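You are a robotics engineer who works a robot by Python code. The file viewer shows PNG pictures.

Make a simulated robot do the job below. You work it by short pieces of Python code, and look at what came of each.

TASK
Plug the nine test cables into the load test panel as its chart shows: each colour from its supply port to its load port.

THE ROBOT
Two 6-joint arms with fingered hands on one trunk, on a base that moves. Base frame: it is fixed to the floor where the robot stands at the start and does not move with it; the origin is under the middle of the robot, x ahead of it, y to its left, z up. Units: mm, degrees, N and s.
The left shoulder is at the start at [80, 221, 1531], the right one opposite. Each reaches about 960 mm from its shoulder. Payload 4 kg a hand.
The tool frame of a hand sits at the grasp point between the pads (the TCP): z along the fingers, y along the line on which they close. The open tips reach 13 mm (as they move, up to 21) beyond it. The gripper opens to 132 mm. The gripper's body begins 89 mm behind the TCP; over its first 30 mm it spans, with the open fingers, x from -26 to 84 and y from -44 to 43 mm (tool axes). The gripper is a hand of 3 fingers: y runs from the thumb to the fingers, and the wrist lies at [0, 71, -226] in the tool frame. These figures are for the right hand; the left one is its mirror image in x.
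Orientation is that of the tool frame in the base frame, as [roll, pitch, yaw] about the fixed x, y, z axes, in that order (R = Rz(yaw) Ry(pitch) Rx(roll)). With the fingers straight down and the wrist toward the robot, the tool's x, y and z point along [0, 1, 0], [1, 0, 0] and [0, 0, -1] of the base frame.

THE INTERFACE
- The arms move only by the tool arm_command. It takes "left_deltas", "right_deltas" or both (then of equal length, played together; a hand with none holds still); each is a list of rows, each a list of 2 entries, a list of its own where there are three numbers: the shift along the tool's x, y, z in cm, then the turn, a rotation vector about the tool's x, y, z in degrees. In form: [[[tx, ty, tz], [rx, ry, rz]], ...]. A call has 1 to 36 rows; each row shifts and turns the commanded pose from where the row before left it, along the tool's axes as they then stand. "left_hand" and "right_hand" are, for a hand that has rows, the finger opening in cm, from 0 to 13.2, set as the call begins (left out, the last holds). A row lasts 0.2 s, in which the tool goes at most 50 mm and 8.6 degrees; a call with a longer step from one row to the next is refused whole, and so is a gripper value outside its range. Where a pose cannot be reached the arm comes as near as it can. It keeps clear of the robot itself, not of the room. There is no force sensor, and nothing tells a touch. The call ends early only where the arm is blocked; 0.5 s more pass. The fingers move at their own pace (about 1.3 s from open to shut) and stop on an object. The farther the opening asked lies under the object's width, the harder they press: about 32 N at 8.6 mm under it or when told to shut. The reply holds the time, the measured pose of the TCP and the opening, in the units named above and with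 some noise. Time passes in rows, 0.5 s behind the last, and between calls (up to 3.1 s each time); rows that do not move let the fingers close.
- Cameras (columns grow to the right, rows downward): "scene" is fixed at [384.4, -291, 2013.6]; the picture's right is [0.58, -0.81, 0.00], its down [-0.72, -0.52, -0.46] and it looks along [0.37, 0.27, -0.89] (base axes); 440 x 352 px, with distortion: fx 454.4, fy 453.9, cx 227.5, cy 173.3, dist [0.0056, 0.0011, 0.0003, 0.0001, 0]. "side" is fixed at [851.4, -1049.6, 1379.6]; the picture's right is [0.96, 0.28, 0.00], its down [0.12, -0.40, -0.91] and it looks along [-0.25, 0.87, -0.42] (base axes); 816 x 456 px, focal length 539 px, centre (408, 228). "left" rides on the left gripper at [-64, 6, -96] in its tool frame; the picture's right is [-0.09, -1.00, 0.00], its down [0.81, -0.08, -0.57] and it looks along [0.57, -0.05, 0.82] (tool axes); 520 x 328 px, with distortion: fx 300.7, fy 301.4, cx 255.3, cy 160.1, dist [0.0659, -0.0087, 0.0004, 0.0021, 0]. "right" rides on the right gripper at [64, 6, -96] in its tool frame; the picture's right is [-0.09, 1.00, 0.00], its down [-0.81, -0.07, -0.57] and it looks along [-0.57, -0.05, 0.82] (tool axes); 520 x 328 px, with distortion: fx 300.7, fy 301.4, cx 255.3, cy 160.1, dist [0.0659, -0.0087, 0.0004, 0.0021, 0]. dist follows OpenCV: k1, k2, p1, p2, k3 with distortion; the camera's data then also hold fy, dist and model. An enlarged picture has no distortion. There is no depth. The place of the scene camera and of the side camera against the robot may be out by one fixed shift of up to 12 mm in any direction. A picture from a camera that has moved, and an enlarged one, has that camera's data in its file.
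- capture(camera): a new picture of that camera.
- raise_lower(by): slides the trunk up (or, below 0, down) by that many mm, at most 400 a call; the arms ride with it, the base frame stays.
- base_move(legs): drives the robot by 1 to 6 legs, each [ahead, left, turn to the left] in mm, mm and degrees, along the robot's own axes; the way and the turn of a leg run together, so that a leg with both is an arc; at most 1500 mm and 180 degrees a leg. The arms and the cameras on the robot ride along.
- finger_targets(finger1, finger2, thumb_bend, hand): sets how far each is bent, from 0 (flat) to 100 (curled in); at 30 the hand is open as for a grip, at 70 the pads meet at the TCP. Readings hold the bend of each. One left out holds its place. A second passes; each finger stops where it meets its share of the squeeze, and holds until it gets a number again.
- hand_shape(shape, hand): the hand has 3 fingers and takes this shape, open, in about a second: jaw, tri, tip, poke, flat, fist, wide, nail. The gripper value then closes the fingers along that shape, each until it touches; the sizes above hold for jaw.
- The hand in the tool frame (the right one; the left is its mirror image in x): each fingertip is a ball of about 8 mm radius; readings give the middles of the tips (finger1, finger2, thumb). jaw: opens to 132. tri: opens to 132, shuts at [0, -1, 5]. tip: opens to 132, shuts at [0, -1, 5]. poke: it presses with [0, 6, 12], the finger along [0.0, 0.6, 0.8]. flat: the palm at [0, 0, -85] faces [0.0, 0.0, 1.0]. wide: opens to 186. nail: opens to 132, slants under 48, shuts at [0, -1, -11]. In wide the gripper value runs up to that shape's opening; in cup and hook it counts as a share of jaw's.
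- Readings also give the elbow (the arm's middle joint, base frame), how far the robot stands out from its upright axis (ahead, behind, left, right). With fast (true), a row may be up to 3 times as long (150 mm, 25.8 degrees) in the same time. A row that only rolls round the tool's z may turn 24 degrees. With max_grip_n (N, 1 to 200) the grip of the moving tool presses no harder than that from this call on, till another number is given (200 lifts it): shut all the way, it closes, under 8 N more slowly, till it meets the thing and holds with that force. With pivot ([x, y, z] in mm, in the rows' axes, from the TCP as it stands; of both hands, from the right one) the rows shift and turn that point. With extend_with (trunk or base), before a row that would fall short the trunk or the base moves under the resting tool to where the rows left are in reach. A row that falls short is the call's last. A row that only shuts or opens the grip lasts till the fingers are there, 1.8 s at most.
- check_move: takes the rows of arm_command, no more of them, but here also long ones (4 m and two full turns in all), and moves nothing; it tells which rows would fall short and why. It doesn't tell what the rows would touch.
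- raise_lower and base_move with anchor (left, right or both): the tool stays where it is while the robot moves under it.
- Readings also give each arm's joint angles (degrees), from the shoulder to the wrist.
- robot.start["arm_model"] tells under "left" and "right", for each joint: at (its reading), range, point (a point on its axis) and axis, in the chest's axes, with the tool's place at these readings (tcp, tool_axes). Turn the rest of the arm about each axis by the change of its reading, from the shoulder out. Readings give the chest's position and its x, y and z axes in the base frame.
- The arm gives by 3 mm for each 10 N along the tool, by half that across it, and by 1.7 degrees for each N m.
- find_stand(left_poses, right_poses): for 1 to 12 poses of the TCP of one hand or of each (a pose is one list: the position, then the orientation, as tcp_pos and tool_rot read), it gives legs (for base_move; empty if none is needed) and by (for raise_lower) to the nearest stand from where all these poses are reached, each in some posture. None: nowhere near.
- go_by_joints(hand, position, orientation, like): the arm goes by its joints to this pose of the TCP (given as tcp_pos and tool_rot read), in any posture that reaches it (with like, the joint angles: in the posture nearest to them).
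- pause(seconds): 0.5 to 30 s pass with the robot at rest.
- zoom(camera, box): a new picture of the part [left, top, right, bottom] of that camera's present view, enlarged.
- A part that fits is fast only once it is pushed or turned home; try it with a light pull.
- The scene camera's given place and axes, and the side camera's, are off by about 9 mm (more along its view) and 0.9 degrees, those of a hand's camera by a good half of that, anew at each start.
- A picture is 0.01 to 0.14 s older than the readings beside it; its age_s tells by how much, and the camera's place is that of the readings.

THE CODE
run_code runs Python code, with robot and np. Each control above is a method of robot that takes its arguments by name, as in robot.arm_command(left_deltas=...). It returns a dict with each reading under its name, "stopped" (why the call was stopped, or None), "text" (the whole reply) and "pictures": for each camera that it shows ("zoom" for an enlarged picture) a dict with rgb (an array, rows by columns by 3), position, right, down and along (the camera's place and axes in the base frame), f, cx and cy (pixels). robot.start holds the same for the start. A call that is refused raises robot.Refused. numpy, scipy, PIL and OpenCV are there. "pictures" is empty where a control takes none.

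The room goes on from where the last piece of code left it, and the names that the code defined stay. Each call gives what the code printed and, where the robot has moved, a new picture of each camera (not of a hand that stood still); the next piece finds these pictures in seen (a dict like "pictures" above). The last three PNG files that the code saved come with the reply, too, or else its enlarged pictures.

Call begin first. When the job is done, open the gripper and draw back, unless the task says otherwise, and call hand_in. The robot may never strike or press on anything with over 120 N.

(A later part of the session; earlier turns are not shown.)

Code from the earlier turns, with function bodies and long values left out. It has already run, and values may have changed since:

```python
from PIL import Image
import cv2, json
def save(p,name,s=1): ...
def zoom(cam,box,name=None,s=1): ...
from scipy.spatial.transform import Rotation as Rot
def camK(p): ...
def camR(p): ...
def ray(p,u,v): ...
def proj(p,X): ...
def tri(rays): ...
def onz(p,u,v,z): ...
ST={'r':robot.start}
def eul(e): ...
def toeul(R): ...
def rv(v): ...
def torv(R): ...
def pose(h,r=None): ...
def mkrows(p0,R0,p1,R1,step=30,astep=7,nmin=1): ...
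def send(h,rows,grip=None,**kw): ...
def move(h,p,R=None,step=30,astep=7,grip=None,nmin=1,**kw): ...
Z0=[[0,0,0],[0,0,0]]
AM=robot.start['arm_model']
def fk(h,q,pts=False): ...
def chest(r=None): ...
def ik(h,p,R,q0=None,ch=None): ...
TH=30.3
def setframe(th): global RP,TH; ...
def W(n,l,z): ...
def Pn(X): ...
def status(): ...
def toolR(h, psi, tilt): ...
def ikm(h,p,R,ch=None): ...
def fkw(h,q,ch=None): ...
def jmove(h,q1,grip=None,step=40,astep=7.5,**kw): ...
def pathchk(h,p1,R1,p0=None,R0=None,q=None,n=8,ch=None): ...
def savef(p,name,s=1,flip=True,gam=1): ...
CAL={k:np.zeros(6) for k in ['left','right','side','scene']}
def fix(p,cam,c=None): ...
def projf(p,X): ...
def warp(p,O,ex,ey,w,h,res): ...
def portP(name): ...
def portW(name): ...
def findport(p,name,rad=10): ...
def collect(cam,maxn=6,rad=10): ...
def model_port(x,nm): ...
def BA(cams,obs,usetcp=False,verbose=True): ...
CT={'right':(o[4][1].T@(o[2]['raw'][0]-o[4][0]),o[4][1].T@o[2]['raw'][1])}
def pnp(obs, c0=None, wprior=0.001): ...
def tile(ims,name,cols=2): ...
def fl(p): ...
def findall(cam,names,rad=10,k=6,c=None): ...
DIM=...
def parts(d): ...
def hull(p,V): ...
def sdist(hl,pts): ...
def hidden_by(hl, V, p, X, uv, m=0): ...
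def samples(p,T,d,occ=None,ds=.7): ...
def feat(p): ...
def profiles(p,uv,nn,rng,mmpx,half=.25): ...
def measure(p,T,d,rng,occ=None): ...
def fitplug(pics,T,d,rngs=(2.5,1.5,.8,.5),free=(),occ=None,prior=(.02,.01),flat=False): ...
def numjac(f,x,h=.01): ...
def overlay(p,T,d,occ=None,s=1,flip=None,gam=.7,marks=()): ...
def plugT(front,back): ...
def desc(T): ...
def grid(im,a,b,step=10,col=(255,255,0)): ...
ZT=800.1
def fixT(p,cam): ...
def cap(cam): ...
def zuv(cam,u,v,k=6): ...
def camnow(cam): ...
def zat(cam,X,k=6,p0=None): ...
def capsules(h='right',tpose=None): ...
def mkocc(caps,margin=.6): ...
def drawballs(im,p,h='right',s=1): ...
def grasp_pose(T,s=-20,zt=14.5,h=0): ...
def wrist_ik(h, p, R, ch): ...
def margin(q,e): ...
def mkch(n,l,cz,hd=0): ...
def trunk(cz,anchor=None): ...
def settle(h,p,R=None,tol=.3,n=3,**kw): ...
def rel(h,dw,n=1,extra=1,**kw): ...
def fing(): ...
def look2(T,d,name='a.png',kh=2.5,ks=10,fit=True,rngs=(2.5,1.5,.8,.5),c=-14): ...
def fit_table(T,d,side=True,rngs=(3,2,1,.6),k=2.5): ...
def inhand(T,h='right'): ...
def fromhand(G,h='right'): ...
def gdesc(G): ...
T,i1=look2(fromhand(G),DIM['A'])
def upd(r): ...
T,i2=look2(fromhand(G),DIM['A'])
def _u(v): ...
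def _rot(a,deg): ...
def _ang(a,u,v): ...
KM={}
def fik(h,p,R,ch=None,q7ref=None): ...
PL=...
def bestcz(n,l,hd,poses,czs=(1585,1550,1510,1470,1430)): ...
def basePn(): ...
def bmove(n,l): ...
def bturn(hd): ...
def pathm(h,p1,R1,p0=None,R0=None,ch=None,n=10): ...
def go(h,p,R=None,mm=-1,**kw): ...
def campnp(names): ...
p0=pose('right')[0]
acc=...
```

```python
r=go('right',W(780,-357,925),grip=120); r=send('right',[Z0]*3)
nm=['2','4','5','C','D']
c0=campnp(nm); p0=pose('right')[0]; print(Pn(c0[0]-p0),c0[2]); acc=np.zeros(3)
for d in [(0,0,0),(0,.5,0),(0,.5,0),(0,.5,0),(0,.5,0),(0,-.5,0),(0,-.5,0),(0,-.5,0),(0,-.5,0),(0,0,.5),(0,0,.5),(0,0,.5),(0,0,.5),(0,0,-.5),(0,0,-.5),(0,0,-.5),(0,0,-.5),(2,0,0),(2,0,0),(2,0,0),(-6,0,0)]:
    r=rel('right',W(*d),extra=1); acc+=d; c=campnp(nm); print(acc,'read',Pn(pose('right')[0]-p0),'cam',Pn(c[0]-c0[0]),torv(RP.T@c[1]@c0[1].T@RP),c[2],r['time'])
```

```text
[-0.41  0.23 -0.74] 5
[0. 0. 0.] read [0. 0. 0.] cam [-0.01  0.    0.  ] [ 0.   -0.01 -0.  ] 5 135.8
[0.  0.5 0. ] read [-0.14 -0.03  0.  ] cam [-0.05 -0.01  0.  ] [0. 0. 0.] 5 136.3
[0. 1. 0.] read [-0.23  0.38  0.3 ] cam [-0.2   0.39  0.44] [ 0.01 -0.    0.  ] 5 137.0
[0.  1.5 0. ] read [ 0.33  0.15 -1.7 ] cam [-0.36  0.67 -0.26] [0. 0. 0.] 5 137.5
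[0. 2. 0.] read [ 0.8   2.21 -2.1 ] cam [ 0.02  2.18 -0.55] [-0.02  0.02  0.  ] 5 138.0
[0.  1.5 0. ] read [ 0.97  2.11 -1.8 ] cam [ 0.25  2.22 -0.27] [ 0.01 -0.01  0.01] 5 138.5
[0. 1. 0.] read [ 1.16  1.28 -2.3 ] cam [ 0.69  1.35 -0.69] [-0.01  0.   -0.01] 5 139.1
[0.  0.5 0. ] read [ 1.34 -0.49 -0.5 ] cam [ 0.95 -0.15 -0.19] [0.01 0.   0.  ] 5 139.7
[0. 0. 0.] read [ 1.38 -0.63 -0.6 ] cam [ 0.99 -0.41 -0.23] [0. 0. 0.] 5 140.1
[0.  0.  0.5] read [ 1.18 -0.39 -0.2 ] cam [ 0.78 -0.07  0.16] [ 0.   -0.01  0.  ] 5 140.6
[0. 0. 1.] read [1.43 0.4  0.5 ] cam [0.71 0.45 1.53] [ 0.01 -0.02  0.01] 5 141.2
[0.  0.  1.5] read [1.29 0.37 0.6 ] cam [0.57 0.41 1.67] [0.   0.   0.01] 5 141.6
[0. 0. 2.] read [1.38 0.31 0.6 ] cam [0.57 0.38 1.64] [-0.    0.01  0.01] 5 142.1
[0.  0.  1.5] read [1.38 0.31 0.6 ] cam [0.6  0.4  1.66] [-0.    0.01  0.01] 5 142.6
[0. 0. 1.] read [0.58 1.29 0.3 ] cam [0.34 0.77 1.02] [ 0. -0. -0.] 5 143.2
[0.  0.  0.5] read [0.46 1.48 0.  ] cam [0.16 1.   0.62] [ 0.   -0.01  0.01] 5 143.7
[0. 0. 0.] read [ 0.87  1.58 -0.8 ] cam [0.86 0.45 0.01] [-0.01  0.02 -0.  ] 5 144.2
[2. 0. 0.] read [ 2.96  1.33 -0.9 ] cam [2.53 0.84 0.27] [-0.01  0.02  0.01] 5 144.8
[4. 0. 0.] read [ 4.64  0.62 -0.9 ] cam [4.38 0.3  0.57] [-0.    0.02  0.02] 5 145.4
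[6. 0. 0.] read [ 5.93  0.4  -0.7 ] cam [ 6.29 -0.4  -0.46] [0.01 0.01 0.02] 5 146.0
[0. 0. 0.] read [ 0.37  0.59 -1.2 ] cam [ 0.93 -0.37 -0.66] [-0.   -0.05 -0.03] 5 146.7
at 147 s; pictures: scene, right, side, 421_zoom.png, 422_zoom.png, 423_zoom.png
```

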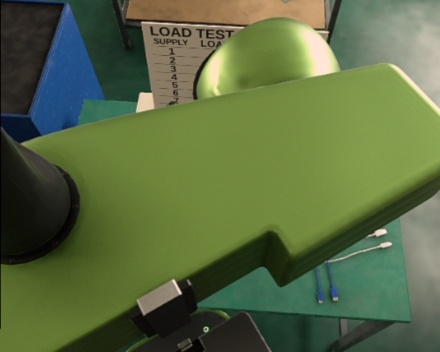

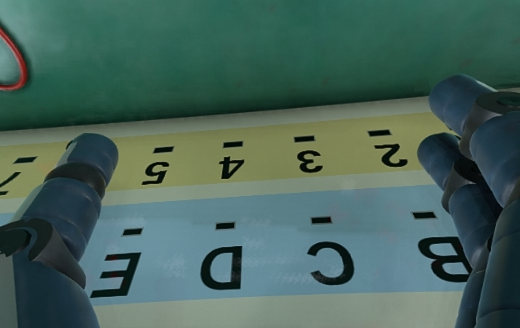

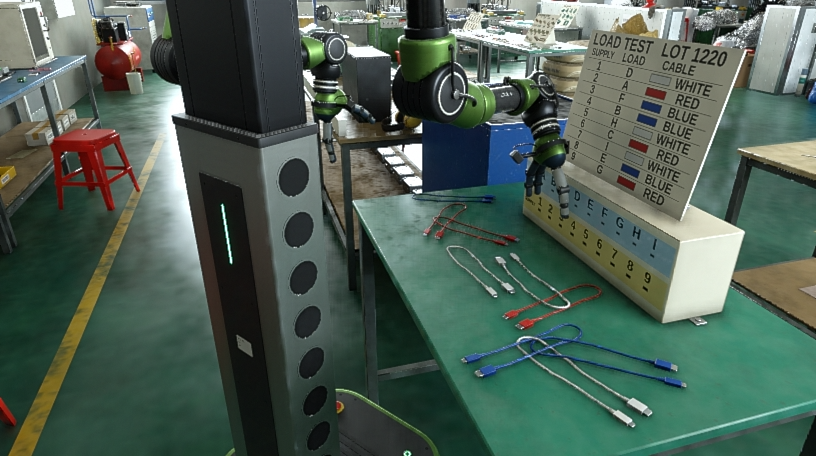

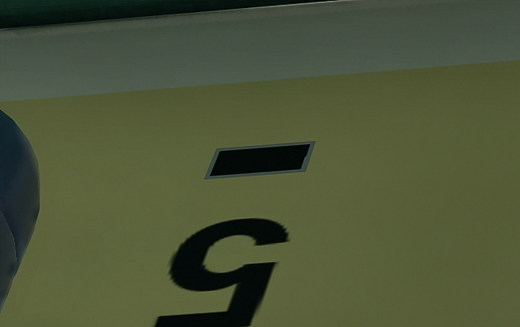

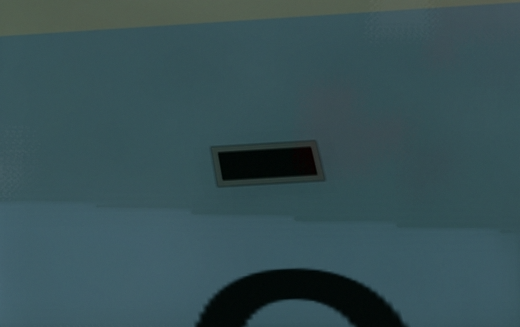

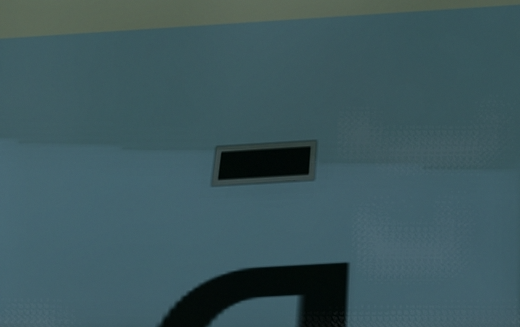

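```python
def topdown(p,n0,n1,l0,l1,res,z):
    im,a,b=warp(p,W((n0+n1)/2,(l0+l1)/2,z),-RP[:,1],-RP[:,0],l1-l0,n1-n0,res); return im
def tgrid(im,n0,n1,l0,l1,res,step=50):
    im=np.ascontiguousarray(im)
    for l in np.arange(np.ceil(l0/step)*step,l1,step):
        x=min(int((l1-l)/res),im.shape[1]-1); im[::5,x]=(255,255,0); cv2.putText(im,'%d'%l,(x+2,10),0,.33,(255,255,0),1)
    for n in np.arange(np.ceil(n0/step)*step,n1,step):
        y=min(int((n1-n)/res),im.shape[0]-1); im[y,::5]=(255,255,0); cv2.putText(im,'%d'%n,(0,y-2),0,.33,(255,255,0),1)
    return im
def survey(name='a.png',n0=400,n1=880,l0=-900,l1=60,res=.8):
    out=None
    for box in ([340,170,620,326],[400,270,733,456]):
        p=fixT(robot.zoom(camera='side',box=box)['pictures']['zoom'],'side'); im=topdown(p,n0,n1,l0,l1,res,ZT+3); ok=~((im[...,0]>200)&(im[...,1]<60)&(im[...,2]>200)); ok=cv2.erode(ok.astype(np.uint8),np.ones((5,5)))>0
        if out is None: out=np.zeros_like(im); have=np.zeros(ok.shape,bool)
        out[ok&~have]=im[ok&~have]; have|=ok
    Image.fromarray(tgrid((255*(out/255.)**.8).astype(np.uint8),n0,n1,l0,l1,res)).save(name)
def Tflat(n,l,psi,d): return W(n,l,ZT+d['H']/2),RP@rv([0,0,psi])
def colmask(im,col):
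    a=im.astype(np.float32)+8; R_,G_,B_=a[...,0],a[...,1],a[...,2]
    if col=='r': return np.clip((R_/G_-1.05)/.3,0,1)*(B_<R_)
    if col=='b': return np.clip((B_/G_-1.35)/.25,0,1)*(B_>R_)
    lg=np.log(R_); bg=cv2.medianBlur(np.clip(lg*45,0,255).astype(np.uint8),151)/45.
    return (np.clip((lg-bg-.08)/.25,0,1)*(R_/G_>.8)*(B_/R_<1.25)).astype(np.float32)
def coarse(p,n,l,psi,d,col,rad=25,dpsi=40):
    res=.4; S=2*rad+110; im=topdown(p,n-S/2,n+S/2,l-S/2,l+S/2,res,ZT+d['H']*.6); bad=(im[...,0]>200)&(im[...,1]<60)&(im[...,2]>200)
    m=colmask(im,col).astype(np.float32); m[bad]=0; K=int(104/res)|1; yy,xx=(np.mgrid[:K,:K]-K//2)*res; best=(-1e9,)
    for a in np.arange(psi-dpsi,psi+dpsi+.1,3):
        c,s=np.cos(np.radians(a)),np.sin(np.radians(a)); dn,dl=-yy,-xx; x=dn*c+dl*s-12; y=abs(-dn*s+dl*c)
        body=(x>-24)&(x<0)&(y<d['W']/2); rl=(x>-42)&(x<=-24)&(y<2.4); tp=(x>=0)&(x<d['T']+1)&(y<d['w']/2+1)
        ring=(x>-38)&(x<d['T']+5)&(y<d['W']/2+6)&~body&~tp&~((x<=-24)&(y<3.5))
        t=(body*1.+rl*1.-ring*.8-(tp*.8 if col!='w' else 0)).astype(np.float32)
        sc=cv2.matchTemplate(m,t,cv2.TM_CCORR)/(body.sum()+rl.sum()); _,mx,_,loc=cv2.minMaxLoc(sc)
        if mx>best[0]:
            cn=n+S/2-(loc[1]+K//2+.5)*res; cl=l+S/2-(loc[0]+K//2+.5)*res; best=(mx,cn+12*c,cl+12*s,a)
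    return best
def fitplug(pics,T,d,rngs=(2.5,1.5,.8,.5),occ=None,prior=(.02,.01),flat=False,shift=None):
    # shift: sigma of a free common offset of the hand camera (reading noise); flat: plug lies on the table
    pos,R=np.array(T[0],float),T[1].copy(); pos0,R0=pos.copy(),R.copy(); P0=parts(d); sh=np.zeros(3)
    def mv(p,s):
        if p['cam']=='side' or not shift: return p
        feat(p); q=dict(p); q['position']=p['position']+s; return q
    for rng in rngs:
        M=[measure(mv(p,sh),(pos,R),d,rng,occ) for p in pics]; x=np.zeros(9)
        def f(x):
            Rn=R@rv(x[3:6]); pn=pos+x[:3]; PV=[V@Rn.T+pn for V in P0]; o=[np.zeros(1)]
            for p,(m,mmpx) in zip(pics,M):
                pp=mv(p,sh+x[6:])
                for j in range(3):
                    if len(m[j][0]): o.append(sdist(hull(pp,PV[j]),m[j][0])*mmpx*m[j][1]*(1,1.2,.6)[j])
            pr=[(pn-pos0)*prior[0],torv(R0.T@Rn)*prior[1],(sh+x[6:])*(.15/shift if shift else 1)]
            if flat: pr+=[Rn[2,:2]*57*flat,[(pn[2]-ZT-d['H']/2)*flat*3]]
            return np.concatenate(o),np.concatenate(pr)
        c=max(.12,rng*.2)
        for it in range(5):
            e,pr=f(x); nv=9 if shift else 6
            if it in (0,2): J=np.stack([np.concatenate(f(x+.02*np.eye(9)[i]))-np.r_[e,pr] for i in range(nv)],1)/.02
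            w=np.r_[1/(1+(e/(c*(2 if it==0 else 1)))**2),np.ones(len(pr))]
            x[:nv]-=np.linalg.solve(J.T@(J*w[:,None])+1e-4*np.eye(nv),J.T@(w*np.r_[e,pr]))
        pos=pos+x[:3]; R=R@rv(x[3:6]); sh=sh+x[6:]
    q=[]
    for p in pics:
        pp=mv(p,sh); m,mmpx=measure(pp,(pos,R),d,.6,occ); PV=[V@R.T+pos for V in P0]
        q.append([(int((((abs(sdist(hull(pp,PV[j]),m[j][0]))*mmpx)<.2)&(m[j][1]>.3)).sum()),len(m[j][0])) if len(m[j][0]) else (0,0) for j in range(3)])
    return (pos,R),sh,q
def qual(q): return [round(sum(a for a,b in v[:2])/max(1,sum(b for a,b in v[:2])),2) for v in q]
def find_table(n,l,psi,d,col,rad=25,dpsi=40,k=2.5,flat=1):
    # n,l: rough middle of the plug body
    p=zat('right',W(n,l,ZT+4),1.6); sc,a,b,ps=coarse(p,n,l,psi,d,col,rad,dpsi); T=Tflat(a,b,ps,d)
    p=zat('right',T[0]+T[1]@[-12,0,0],k); occ=mkocc(capsules())
    T,_,q=fitplug([p],T,d,(2.5,1.5,.8,.5),occ=occ,flat=flat); print('coarse %.2f'%sc,desc(T),qual(q)); return T,overlay(p,T,d,occ)
r=go('right',W(715,-275,870),toolR('right',-55,0),grip=60)
survey('a.png')
TA,i1=find_table(725,-272,-58,DIM['A'],'r',12); TC,i2=find_table(700,-290,-54,DIM['C'],'r',10); tile([i1,i2],'b.png')
```

```text
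Traceback (most recent call last):
  File "code35", line 72, in <module>
    r=go('right',W(715,-275,870),toolR('right',-55,0),grip=60)
  File "code33", line 12, in go
    if m<mm: raise RuntimeError('UNREACHABLE margin %.1f q %s'%(m,q.round()))
             ^^^^^^^^^^^^^^^^^^^^^^^^^^^^^^^^^^^^^^^^^^^^^^^^^^^^^^^^^^^^^^^^
RuntimeError: UNREACHABLE margin -2.4 q [  -1.    8.    0.   69.    0. -117.    0.]
at 147 s; pictures: none, as the robot has not moved
```

```python
r=go('right',W(730,-330,860),toolR('right',-20,0),grip=60)
r=go('right',W(712,-270,840),toolR('right',-55,0))
survey('a.png')
TA,i1=find_table(725,-272,-58,DIM['A'],'r',12); TC,i2=find_table(700,-290,-54,DIM['C'],'r',10); tile([i1,i2],'b.png'); status()
```

```text
coarse 0.91 pos [ 740.18 -295.45  804.07] yaw -54.9 pitch(up+) -0.2 roll 0.0 [0.95]
coarse 0.91 pos [ 707.04 -308.94  803.35] yaw -51.6 pitch(up+) -0.0 roll -0.0 [0.95]
left [410.13  16.61 999.4 ] [148.1, 0.0, 151.2] w 131.8 q [-4.9, -29.9, 0.0, 125.3, -0.1, -103.4, -0.2]
right [ 710.14 -269.82  840.3 ] [-179.6, -0.6, 157.1] w 59.9 q [-1.8, 9.4, 0.0, 61.4, 1.2, -111.1, 1.0]
base [388.3, -150.4, 66.4] chest [388.6, -147.6, 1577.4] t 149.8
at 150 s; pictures: scene, right, side, a.png, b.png
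```

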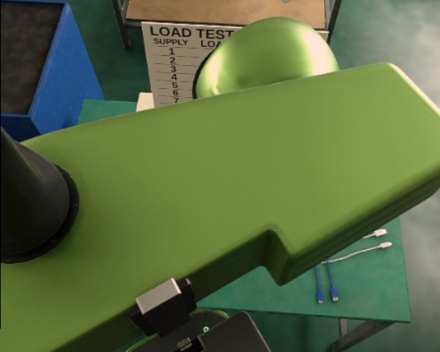

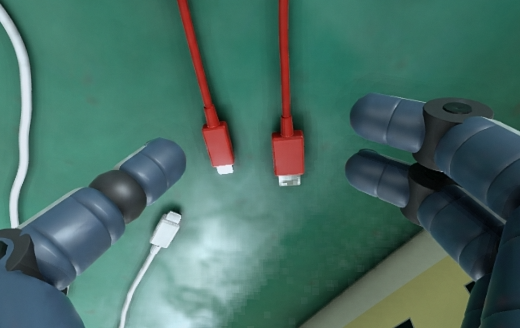

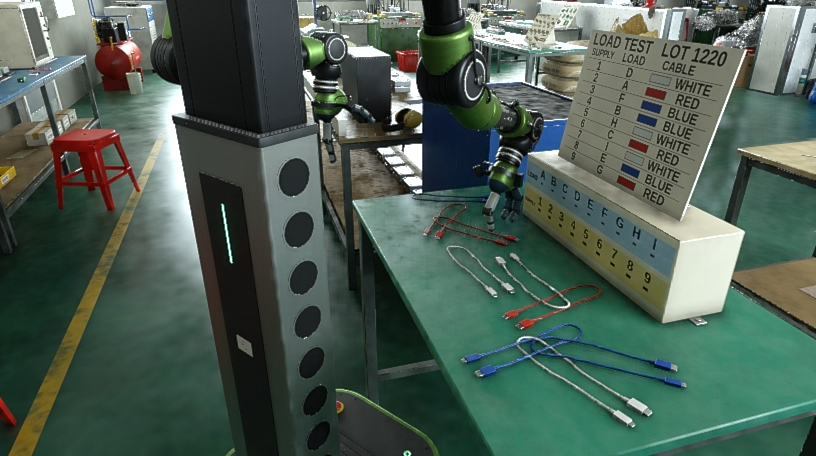

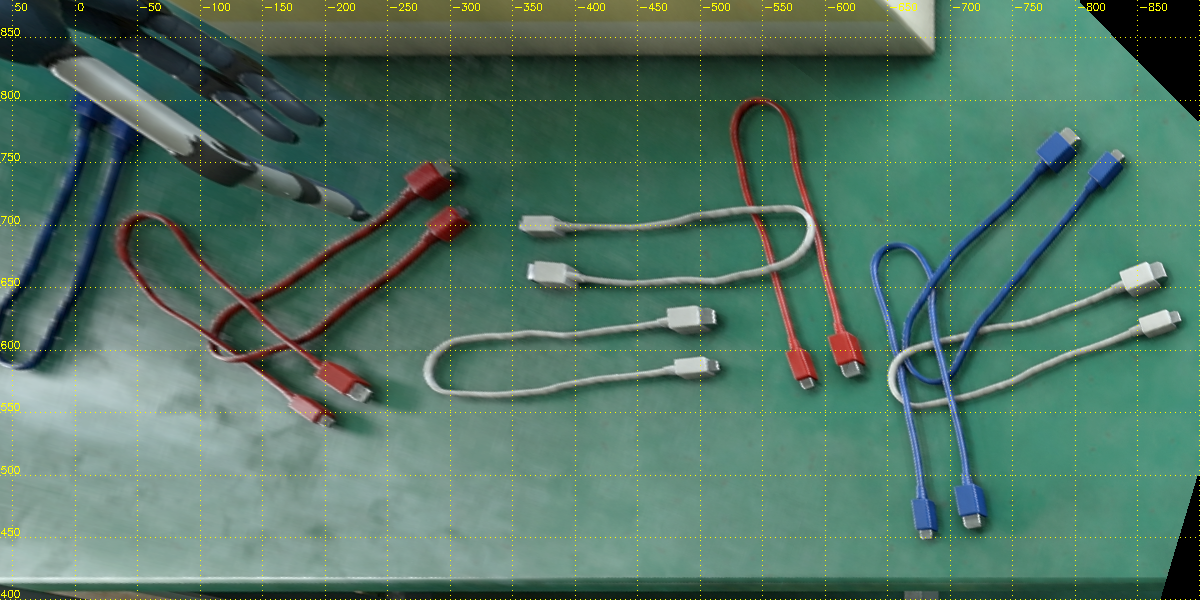

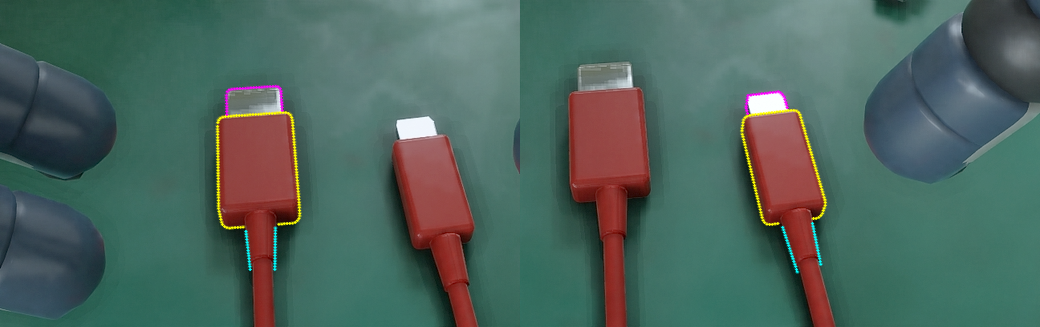

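```python
ZC={'tip':14.7,'nail':0.5}
SH={'s':'nail'}
def shape(sh,g):
    if SH['s']!=sh or ST['r']['right_shape']!=sh: upd(robot.hand_shape(shape=sh,hand='right')); SH['s']=sh
    if abs(ST['r']['right_grip_width']-g)>2: send('right',[Z0],grip=g,max_grip_n=200)
def descend(T,d,sh,s=-20,over=2.5,hov=12,refit=True):
    p,R=grasp_pose(T,s,ZC[sh],hov); go('right',p,R,step=15); send('right',[Z0])
    if refit:
        pc=zat('right',T[0]+T[1]@[-12,0,0],2.5); T2,_,q=fitplug([pc],T,d,(2,1,.5),occ=mkocc(capsules()),flat=1)
        if qual(q)[0]>.6: T=T2
        else: print('refit poor',qual(q))
    p,R=grasp_pose(T,s,ZC[sh],-over); move('right',p,R,step=5); send('right',[Z0]); return T
def lookhand(G,d,rngs=(2,1.2,.7,.5),side=True,kh=2.5,ks=10,prior=(.03,.01)):
    T=fromhand(G); X=T[0]+T[1]@[-12,0,0]; pics=[zat('right',X,kh)]+([zat('side',X,ks)] if side else []); occ=mkocc(capsules())
    T,sh,q=fitplug(pics,T,d,rngs,occ=occ,shift=.6 if side else None,prior=prior); Th=(T[0]-sh,T[1]); G=inhand(Th)
    ims=[overlay(pics[0],Th,d,occ)]+([overlay(pics[1],T,d,occ)[64:392,148:668]] if side else [])
    print('t%.1f'%ST['r']['time'],desc(T),'|',gdesc(G),'sh',Pn(sh).round(1),qual(q)); return T,G,ims,qual(q)
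shape('tip',26); TA=descend(TA,DIM['A'],'tip'); print(Pn(pose('right')[0]),fing())
G=inhand(TA)
r=send('right',[Z0],grip=0,max_grip_n=3); print(Pn(pose('right')[0]),fing(),r['time'])
T,G,i1,_=lookhand(G,DIM['A'])
r=rel('right',[0,0,12],n=2); print(fing())
T,G,i2,_=lookhand(G,DIM['A'])
for i in range(3):
    r=send('right',[Z0]*10); print(fing())
    if r['right_grip_width']<3: break
    T,G,i3,_=lookhand(G,DIM['A'])
else: i2+=i3
tile(i1+i2,'a.png')
```

```text
[ 729.59 -280.41  814.9 ] w 26.6 tips [[12.3, 20.3, 4.9], [-12.0, 19.5, 5.0], [0.0, -22.6, 4.2]]
[ 728.25 -279.92  815.1 ] w 14.5 tips [[12.3, 13.4, 4.9], [-11.9, 13.2, 5.1], [0.0, -16.7, 3.7]] 156.8
t156.8 pos [ 737.08 -298.55  804.19] yaw -59.8 pitch(up+) 0.2 roll -1.0 | inhand [-21.33  -3.58  11.75] rot(roll,pitch,yaw in plug axes) [-0.84  0.17 -5.25] sh [-0.6  0.9  0.7] [0.95, 0.91]
w 0.1 tips [[12.6, 3.6, 5.6], [-11.6, 6.0, 6.0], [-0.3, -9.0, 3.7]]
t158.2 pos [ 739.01 -297.79  812.17] yaw -58.2 pitch(up+) 1.6 roll -1.3 | inhand [-21.03  -4.02  11.73] rot(roll,pitch,yaw in plug axes) [-1.5  -1.21 -3.59] sh [ 0.8 -0.2  0.5] [0.23, 0.42]
w 0.1 tips [[12.4, 2.3, 4.7], [-12.0, 5.0, 5.5], [0.3, -6.5, 4.3]]
at 160 s; pictures: scene, right, side, a.png
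```

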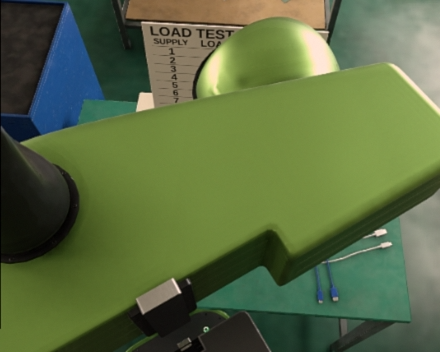

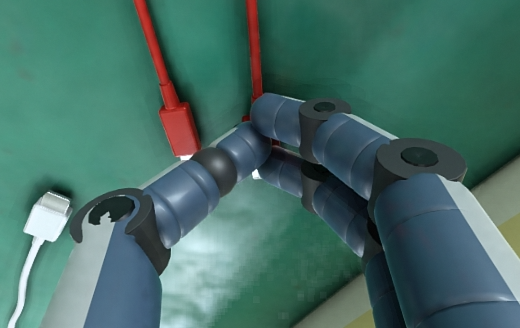

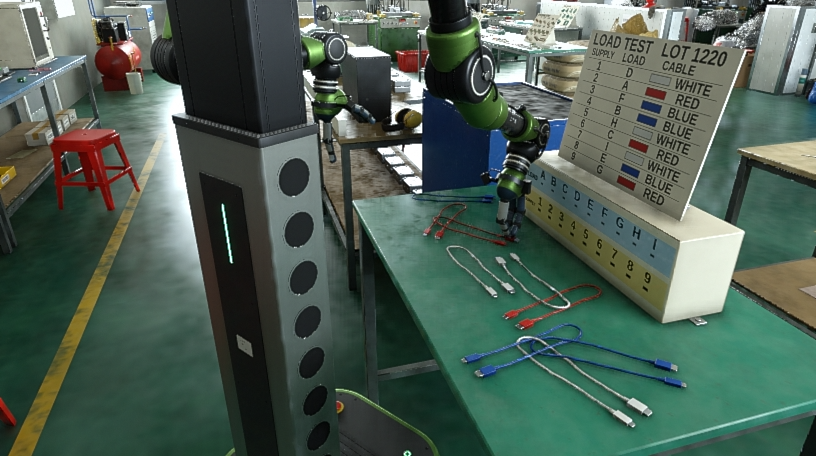

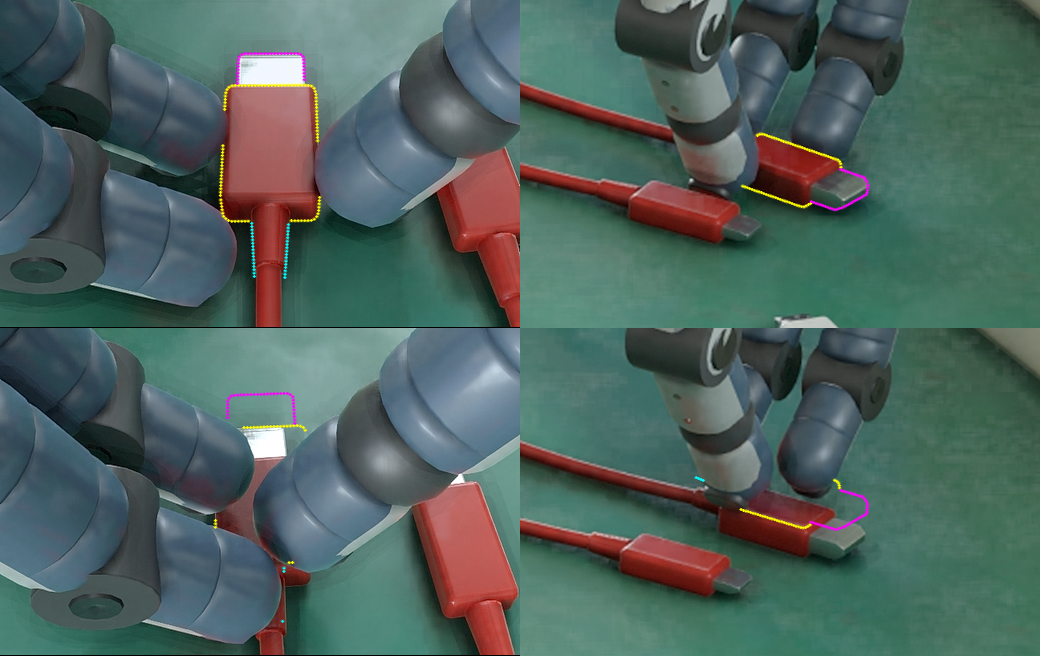

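```python
r=rel('right',[0,0,12]); shape('nail',26)
TA,i0=find_table(731,-286,-57,DIM['A'],'r',12)
TA=descend(TA,DIM['A'],'nail',s=-19,over=1.5); print(Pn(pose('right')[0]),fing())
G=inhand(TA)
r=send('right',[Z0],grip=0,max_grip_n=5); print(Pn(pose('right')[0]),fing(),r['time'])
r=send('right',[Z0]*3); print(Pn(pose('right')[0]),fing(),r['time'])
T,G,i1,_=lookhand(G,DIM['A'])
r=rel('right',[0,0,14],n=2); print(fing())
T,G,i2,_=lookhand(G,DIM['A'])
for i in range(4):
    r=send('right',[Z0]*10); print(fing())
    if r['right_grip_width']<3: break
    T,G,i3,_=lookhand(G,DIM['A'])
else: i2+=i3
tile(i1+i2,'a.png')
```

```text
coarse 0.92 pos [ 740.06 -298.35  804.08] yaw -55.1 pitch(up+) -0.2 roll -0.0 [1.0]
[ 729.57 -281.58  799.9 ] w 26.1 tips [[11.9, 21.6, -11.6], [-12.8, 20.7, -11.3], [0.5, -21.9, -11.4]]
[ 729.38 -281.69  800.  ] w 9.4 tips [[11.4, 8.5, -10.9], [-12.4, 13.7, -11.1], [0.1, -13.9, -12.7]] 168.5
[ 729.38 -281.69  800.  ] w 9.3 tips [[11.4, 8.5, -10.9], [-12.4, 13.7, -11.1], [0.1, -13.9, -12.7]] 169.3
t169.3 pos [ 739.15 -297.89  804.18] yaw -59.1 pitch(up+) 0.1 roll -1.7 | inhand [-19.71  -1.19  -3.55] rot(roll,pitch,yaw in plug axes) [-1.68  0.18 -3.89] sh [-0.5  0.7  0.6] [0.99, 0.9]
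w 0.0 tips [[12.0, 5.4, -11.4], [-12.4, 8.2, -10.3], [-0.8, -8.5, -11.7]]
t170.6 pos [ 737.65 -299.75  818.75] yaw -59.8 pitch(up+) -6.9 roll 2.4 | inhand [-19.37  -3.44  -4.4 ] rot(roll,pitch,yaw in plug axes) [ 2.76  6.99 -4.61] sh [ 0.6 -0.1  0.5] [0.09, 0.26]
w 0.0 tips [[11.8, 3.5, -10.4], [-12.1, 4.7, -11.4], [0.2, -4.2, -13.3]]
at 173 s; pictures: scene, right, side, a.png
```

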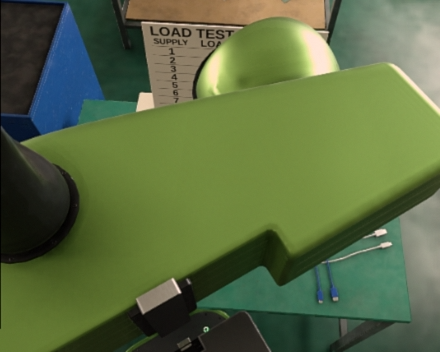

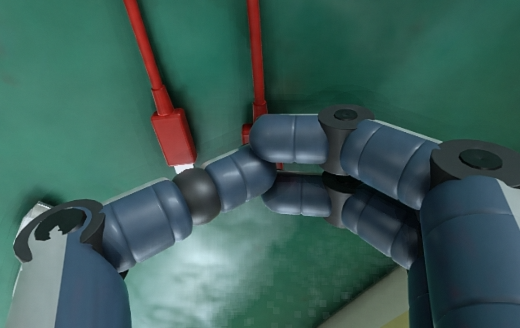

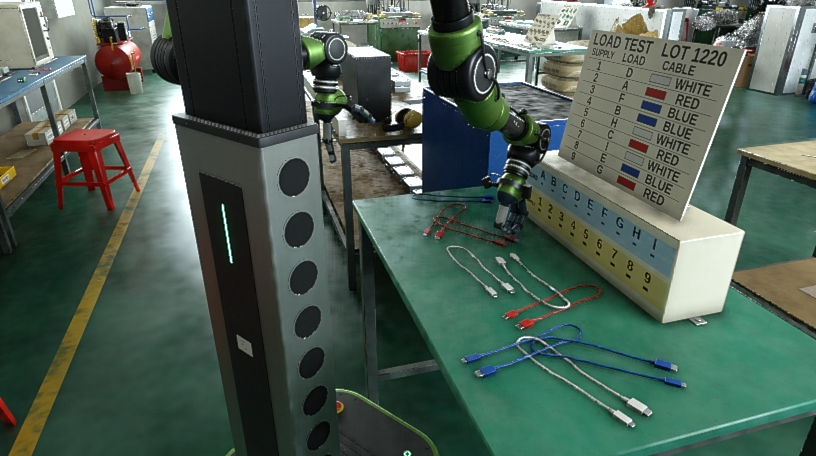

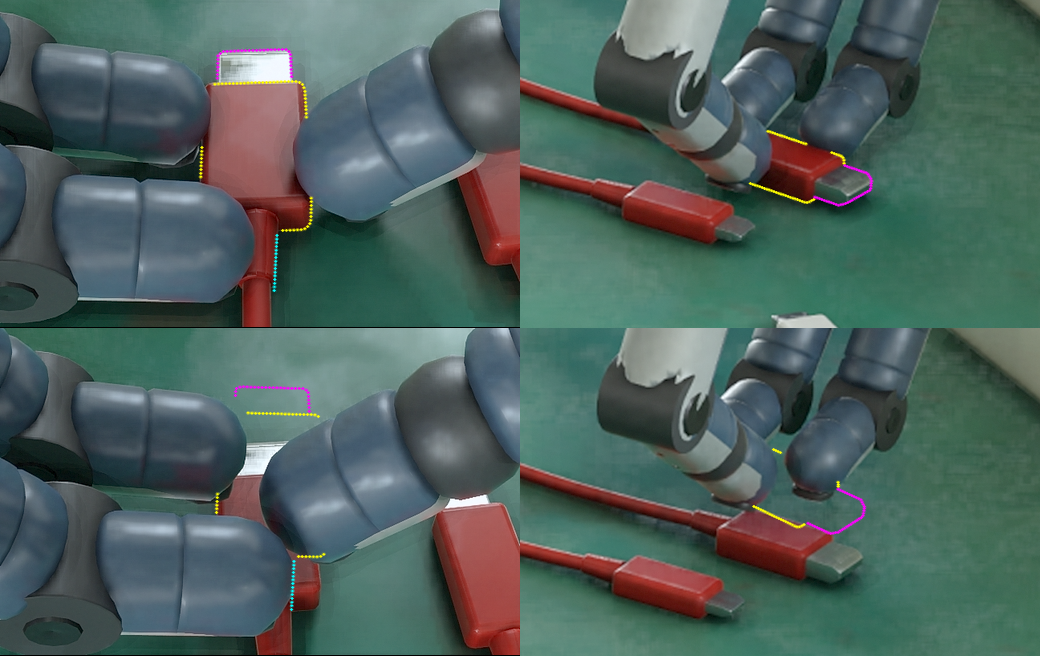

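```python
ZC['nail']=-2.0
r=rel('right',[0,0,12]); shape('nail',26)
TA,i0=find_table(731,-286,-57,DIM['A'],'r',12)
TA=descend(TA,DIM['A'],'nail',s=-19,over=3); print(Pn(pose('right')[0]),fing())
G=inhand(TA)
r=send('right',[Z0],grip=0,max_grip_n=5); print(Pn(pose('right')[0]),fing(),r['time'])
r=send('right',[Z0]*3); print(Pn(pose('right')[0]),fing(),r['time'])
T,G,i1,_=lookhand(G,DIM['A'])
r=rel('right',[0,0,16],n=2); print(fing())
T,G,i2,_=lookhand(G,DIM['A'])
for i in range(4):
    r=send('right',[Z0]*10); print(fing())
    if r['right_grip_width']<3: break
    T,G,i3,_=lookhand(G,DIM['A'])
else: i2+=i3
tile(i1+i2,'a.png')
```

```text
coarse 0.92 pos [ 738.5  -297.23  804.05] yaw -56.1 pitch(up+) -0.1 roll 0.0 [0.79]
[ 727.73 -281.49  797.1 ] w 25.8 tips [[12.6, 20.8, -10.0], [-11.4, 21.2, -10.7], [0.1, -20.8, -12.3]]
[ 727.93 -281.73  797.2 ] w 12.6 tips [[12.9, 9.2, -12.3], [-12.2, 13.0, -10.9], [-0.1, -16.2, -13.8]] 178.8
[ 727.99 -281.65  797.2 ] w 12.5 tips [[12.9, 9.2, -12.3], [-12.2, 13.0, -10.9], [-0.1, -16.2, -13.8]] 179.5
t179.5 pos [ 736.62 -299.63  803.83] yaw -60.7 pitch(up+) 0.5 roll -1.1 | inhand [-21.    -2.55  -6.09] rot(roll,pitch,yaw in plug axes) [-0.83 -0.14 -4.44] sh [-0.9  0.9  0.4] [0.93, 0.91]
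w 11.0 tips [[11.9, 9.1, -10.9], [-12.2, 13.0, -10.9], [-0.8, -14.9, -13.5]]
t180.5 pos [ 737.7  -299.08  818.6 ] yaw -61.7 pitch(up+) 4.2 roll -1.7 | inhand [-21.14  -2.76  -6.47] rot(roll,pitch,yaw in plug axes) [-1.96 -3.77 -5.7 ] sh [0.2 0.8 1.4] [0.97, 0.77]
w 11.0 tips [[11.9, 9.1, -10.9], [-12.2, 13.0, -10.9], [-0.8, -14.9, -13.5]]
t182.5 pos [ 738.05 -299.3   818.69] yaw -61.8 pitch(up+) 4.2 roll -1.9 | inhand [-21.15  -2.78  -6.47] rot(roll,pitch,yaw in plug axes) [-2.   -3.84 -5.76] sh [0.2 0.7 1.5] [0.97, 0.88]
w 11.0 tips [[11.9, 9.1, -10.9], [-12.2, 13.0, -10.9], [-0.8, -14.9, -13.5]]
t184.6 pos [ 738.07 -299.31  818.66] yaw -61.8 pitch(up+) 4.2 roll -1.9 | inhand [-21.15  -2.78  -6.48] rot(roll,pitch,yaw in plug axes) [-2.03 -3.83 -5.76] sh [0.3 0.7 1.5] [0.97, 0.83]
w 11.0 tips [[11.9, 9.1, -10.9], [-12.2, 13.0, -10.9], [-0.8, -14.9, -13.5]]
t186.7 pos [ 738.06 -299.28  818.65] yaw -61.8 pitch(up+) 4.2 roll -1.9 | inhand [-21.14  -2.78  -6.48] rot(roll,pitch,yaw in plug axes) [-2.03 -3.82 -5.76] sh [0.3 0.7 1.5] [0.97, 0.84]
w 11.0 tips [[11.9, 9.1, -10.9], [-12.2, 13.0, -10.9], [-0.8, -14.9, -13.5]]
t188.8 pos [ 738.02 -299.36  818.69] yaw -61.8 pitch(up+) 4.2 roll -1.9 | inhand [-21.14  -2.78  -6.48] rot(roll,pitch,yaw in plug axes) [-2.04 -3.82 -5.75] sh [0.2 0.6 1.5] [0.98, 0.81]
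at 189 s; pictures: scene, right, side, a.png
```

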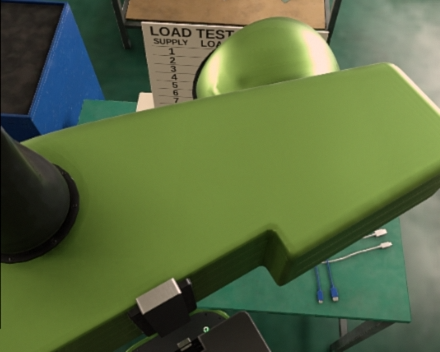

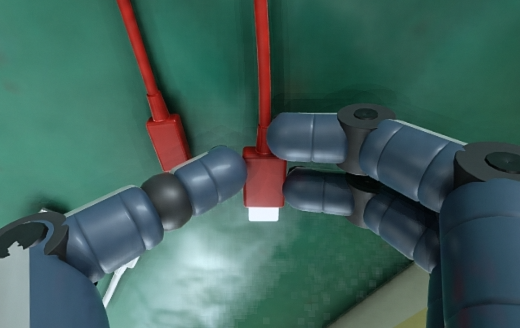

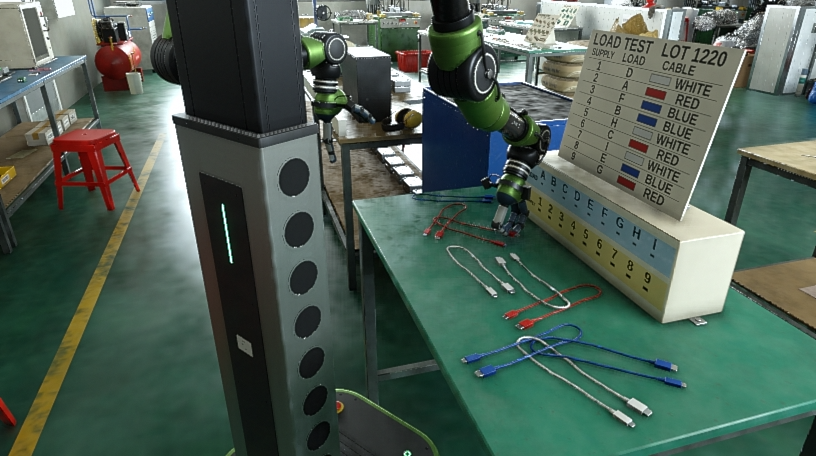

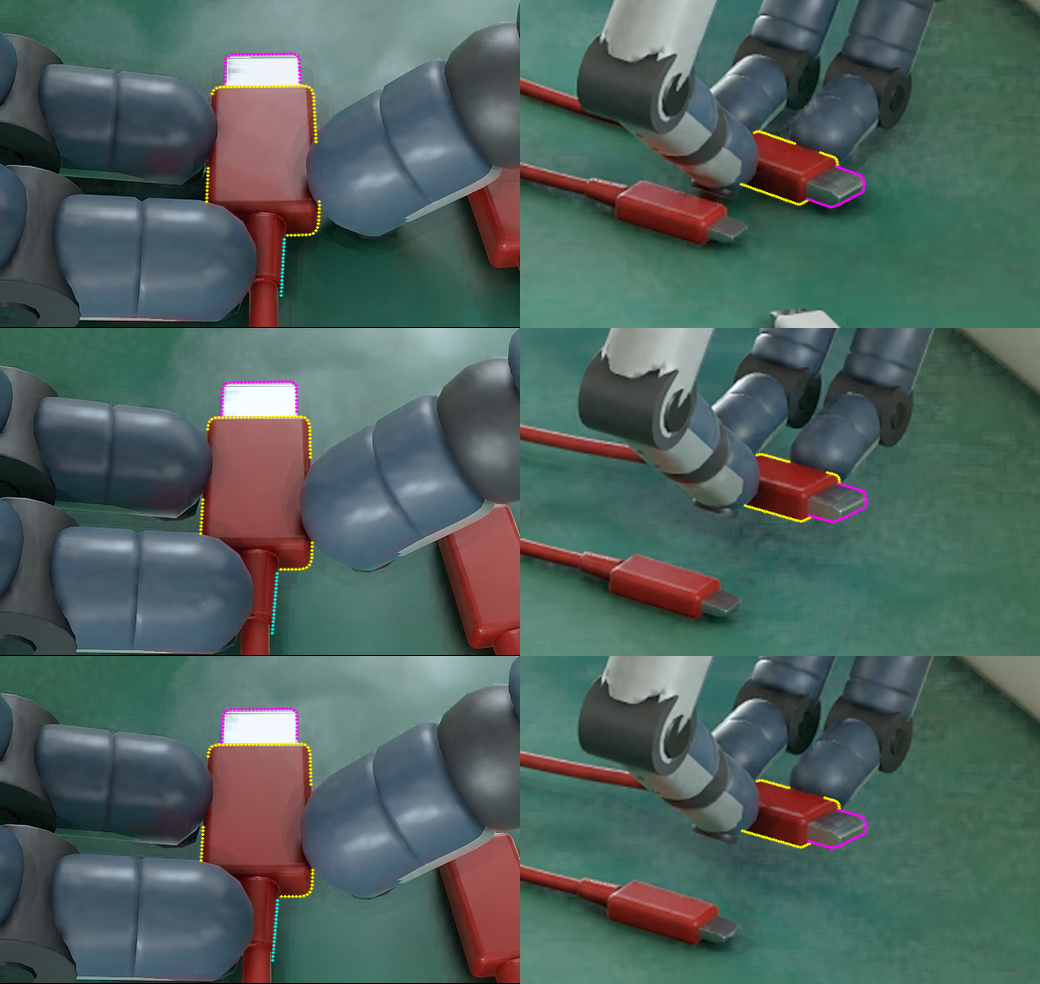

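```python
ims=[]
for F in (8,12):
    r=send('right',[Z0]*3,grip=0,max_grip_n=F); print(F,fing())
    if r['right_grip_width']<3: break
    T,G,i3,_=lookhand(G,DIM['A']); ims+=i3
tile(ims,'a.png')
```

```text
8 w 10.6 tips [[11.9, 9.1, -10.9], [-12.2, 13.0, -10.9], [-0.8, -14.9, -13.5]]
t189.5 pos [ 738.18 -299.36  818.9 ] yaw -60.7 pitch(up+) 4.6 roll -3.2 | inhand [-21.17  -2.54  -6.72] rot(roll,pitch,yaw in plug axes) [-3.29 -4.17 -4.71] sh [0.2 0.5 1.5] [0.95, 0.79]
12 w 9.5 tips [[11.9, 9.1, -10.9], [-12.2, 13.0, -10.9], [0.4, -13.7, -12.4]]
t190.2 pos [ 738.4  -299.15  818.34] yaw -60.4 pitch(up+) 3.5 roll -3.0 | inhand [-21.22  -2.33  -6.21] rot(roll,pitch,yaw in plug axes) [-3.05 -3.11 -4.36] sh [0.2 0.6 1.4] [0.93, 0.81]
at 190 s; pictures: scene, side, a.png
```

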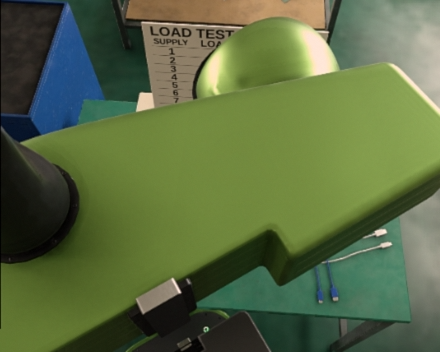

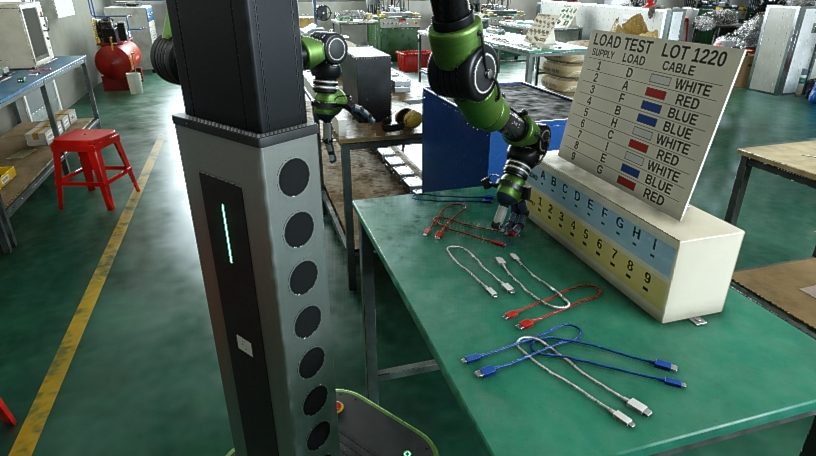

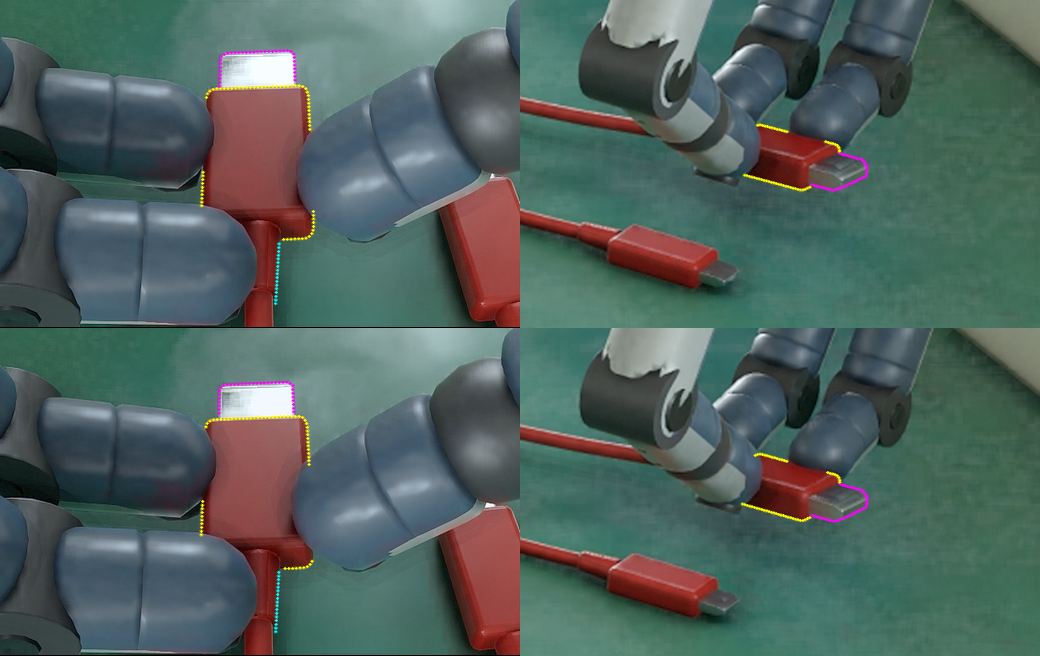

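```python
def hand_for(Tp,G):
    R=Tp[1]@G[1].T; return Tp[0]-R@G[0],R
def Tport(nm,gap,pitch=0,yaw=0):
    # gap: distance of the body's front face from the panel face
    return portW(nm)-RP[:,0]*gap,RP@rv([0,0,yaw])@rv([0,-pitch,0])
r=rel('right',[0,0,20],n=3)
p,R=hand_for(Tport('2',30,3),G); r=go('right',p,R,step=12,astep=5); r=send('right',[Z0]); print(fing())
T,G,i3,_=lookhand(G,DIM['A'])
ps=zat('side',T[0]+[0,0,90],3.5)
tile(i3,'a.png'); save(ps,'b.png')
```

```text
w 9.7 tips [[11.9, 9.1, -10.9], [-12.2, 13.0, -10.9], [0.4, -13.7, -12.4]]
t194.8 pos [ 805.3  -282.43  845.17] yaw -0.4 pitch(up+) 2.1 roll 1.2 | inhand [-20.92  -2.49  -6.12] rot(roll,pitch,yaw in plug axes) [-1.99 -2.5  -4.69] sh [-0.8  0.6  0.4] [0.96, 0.79]
at 195 s; pictures: scene, right, side, a.png, b.png
```

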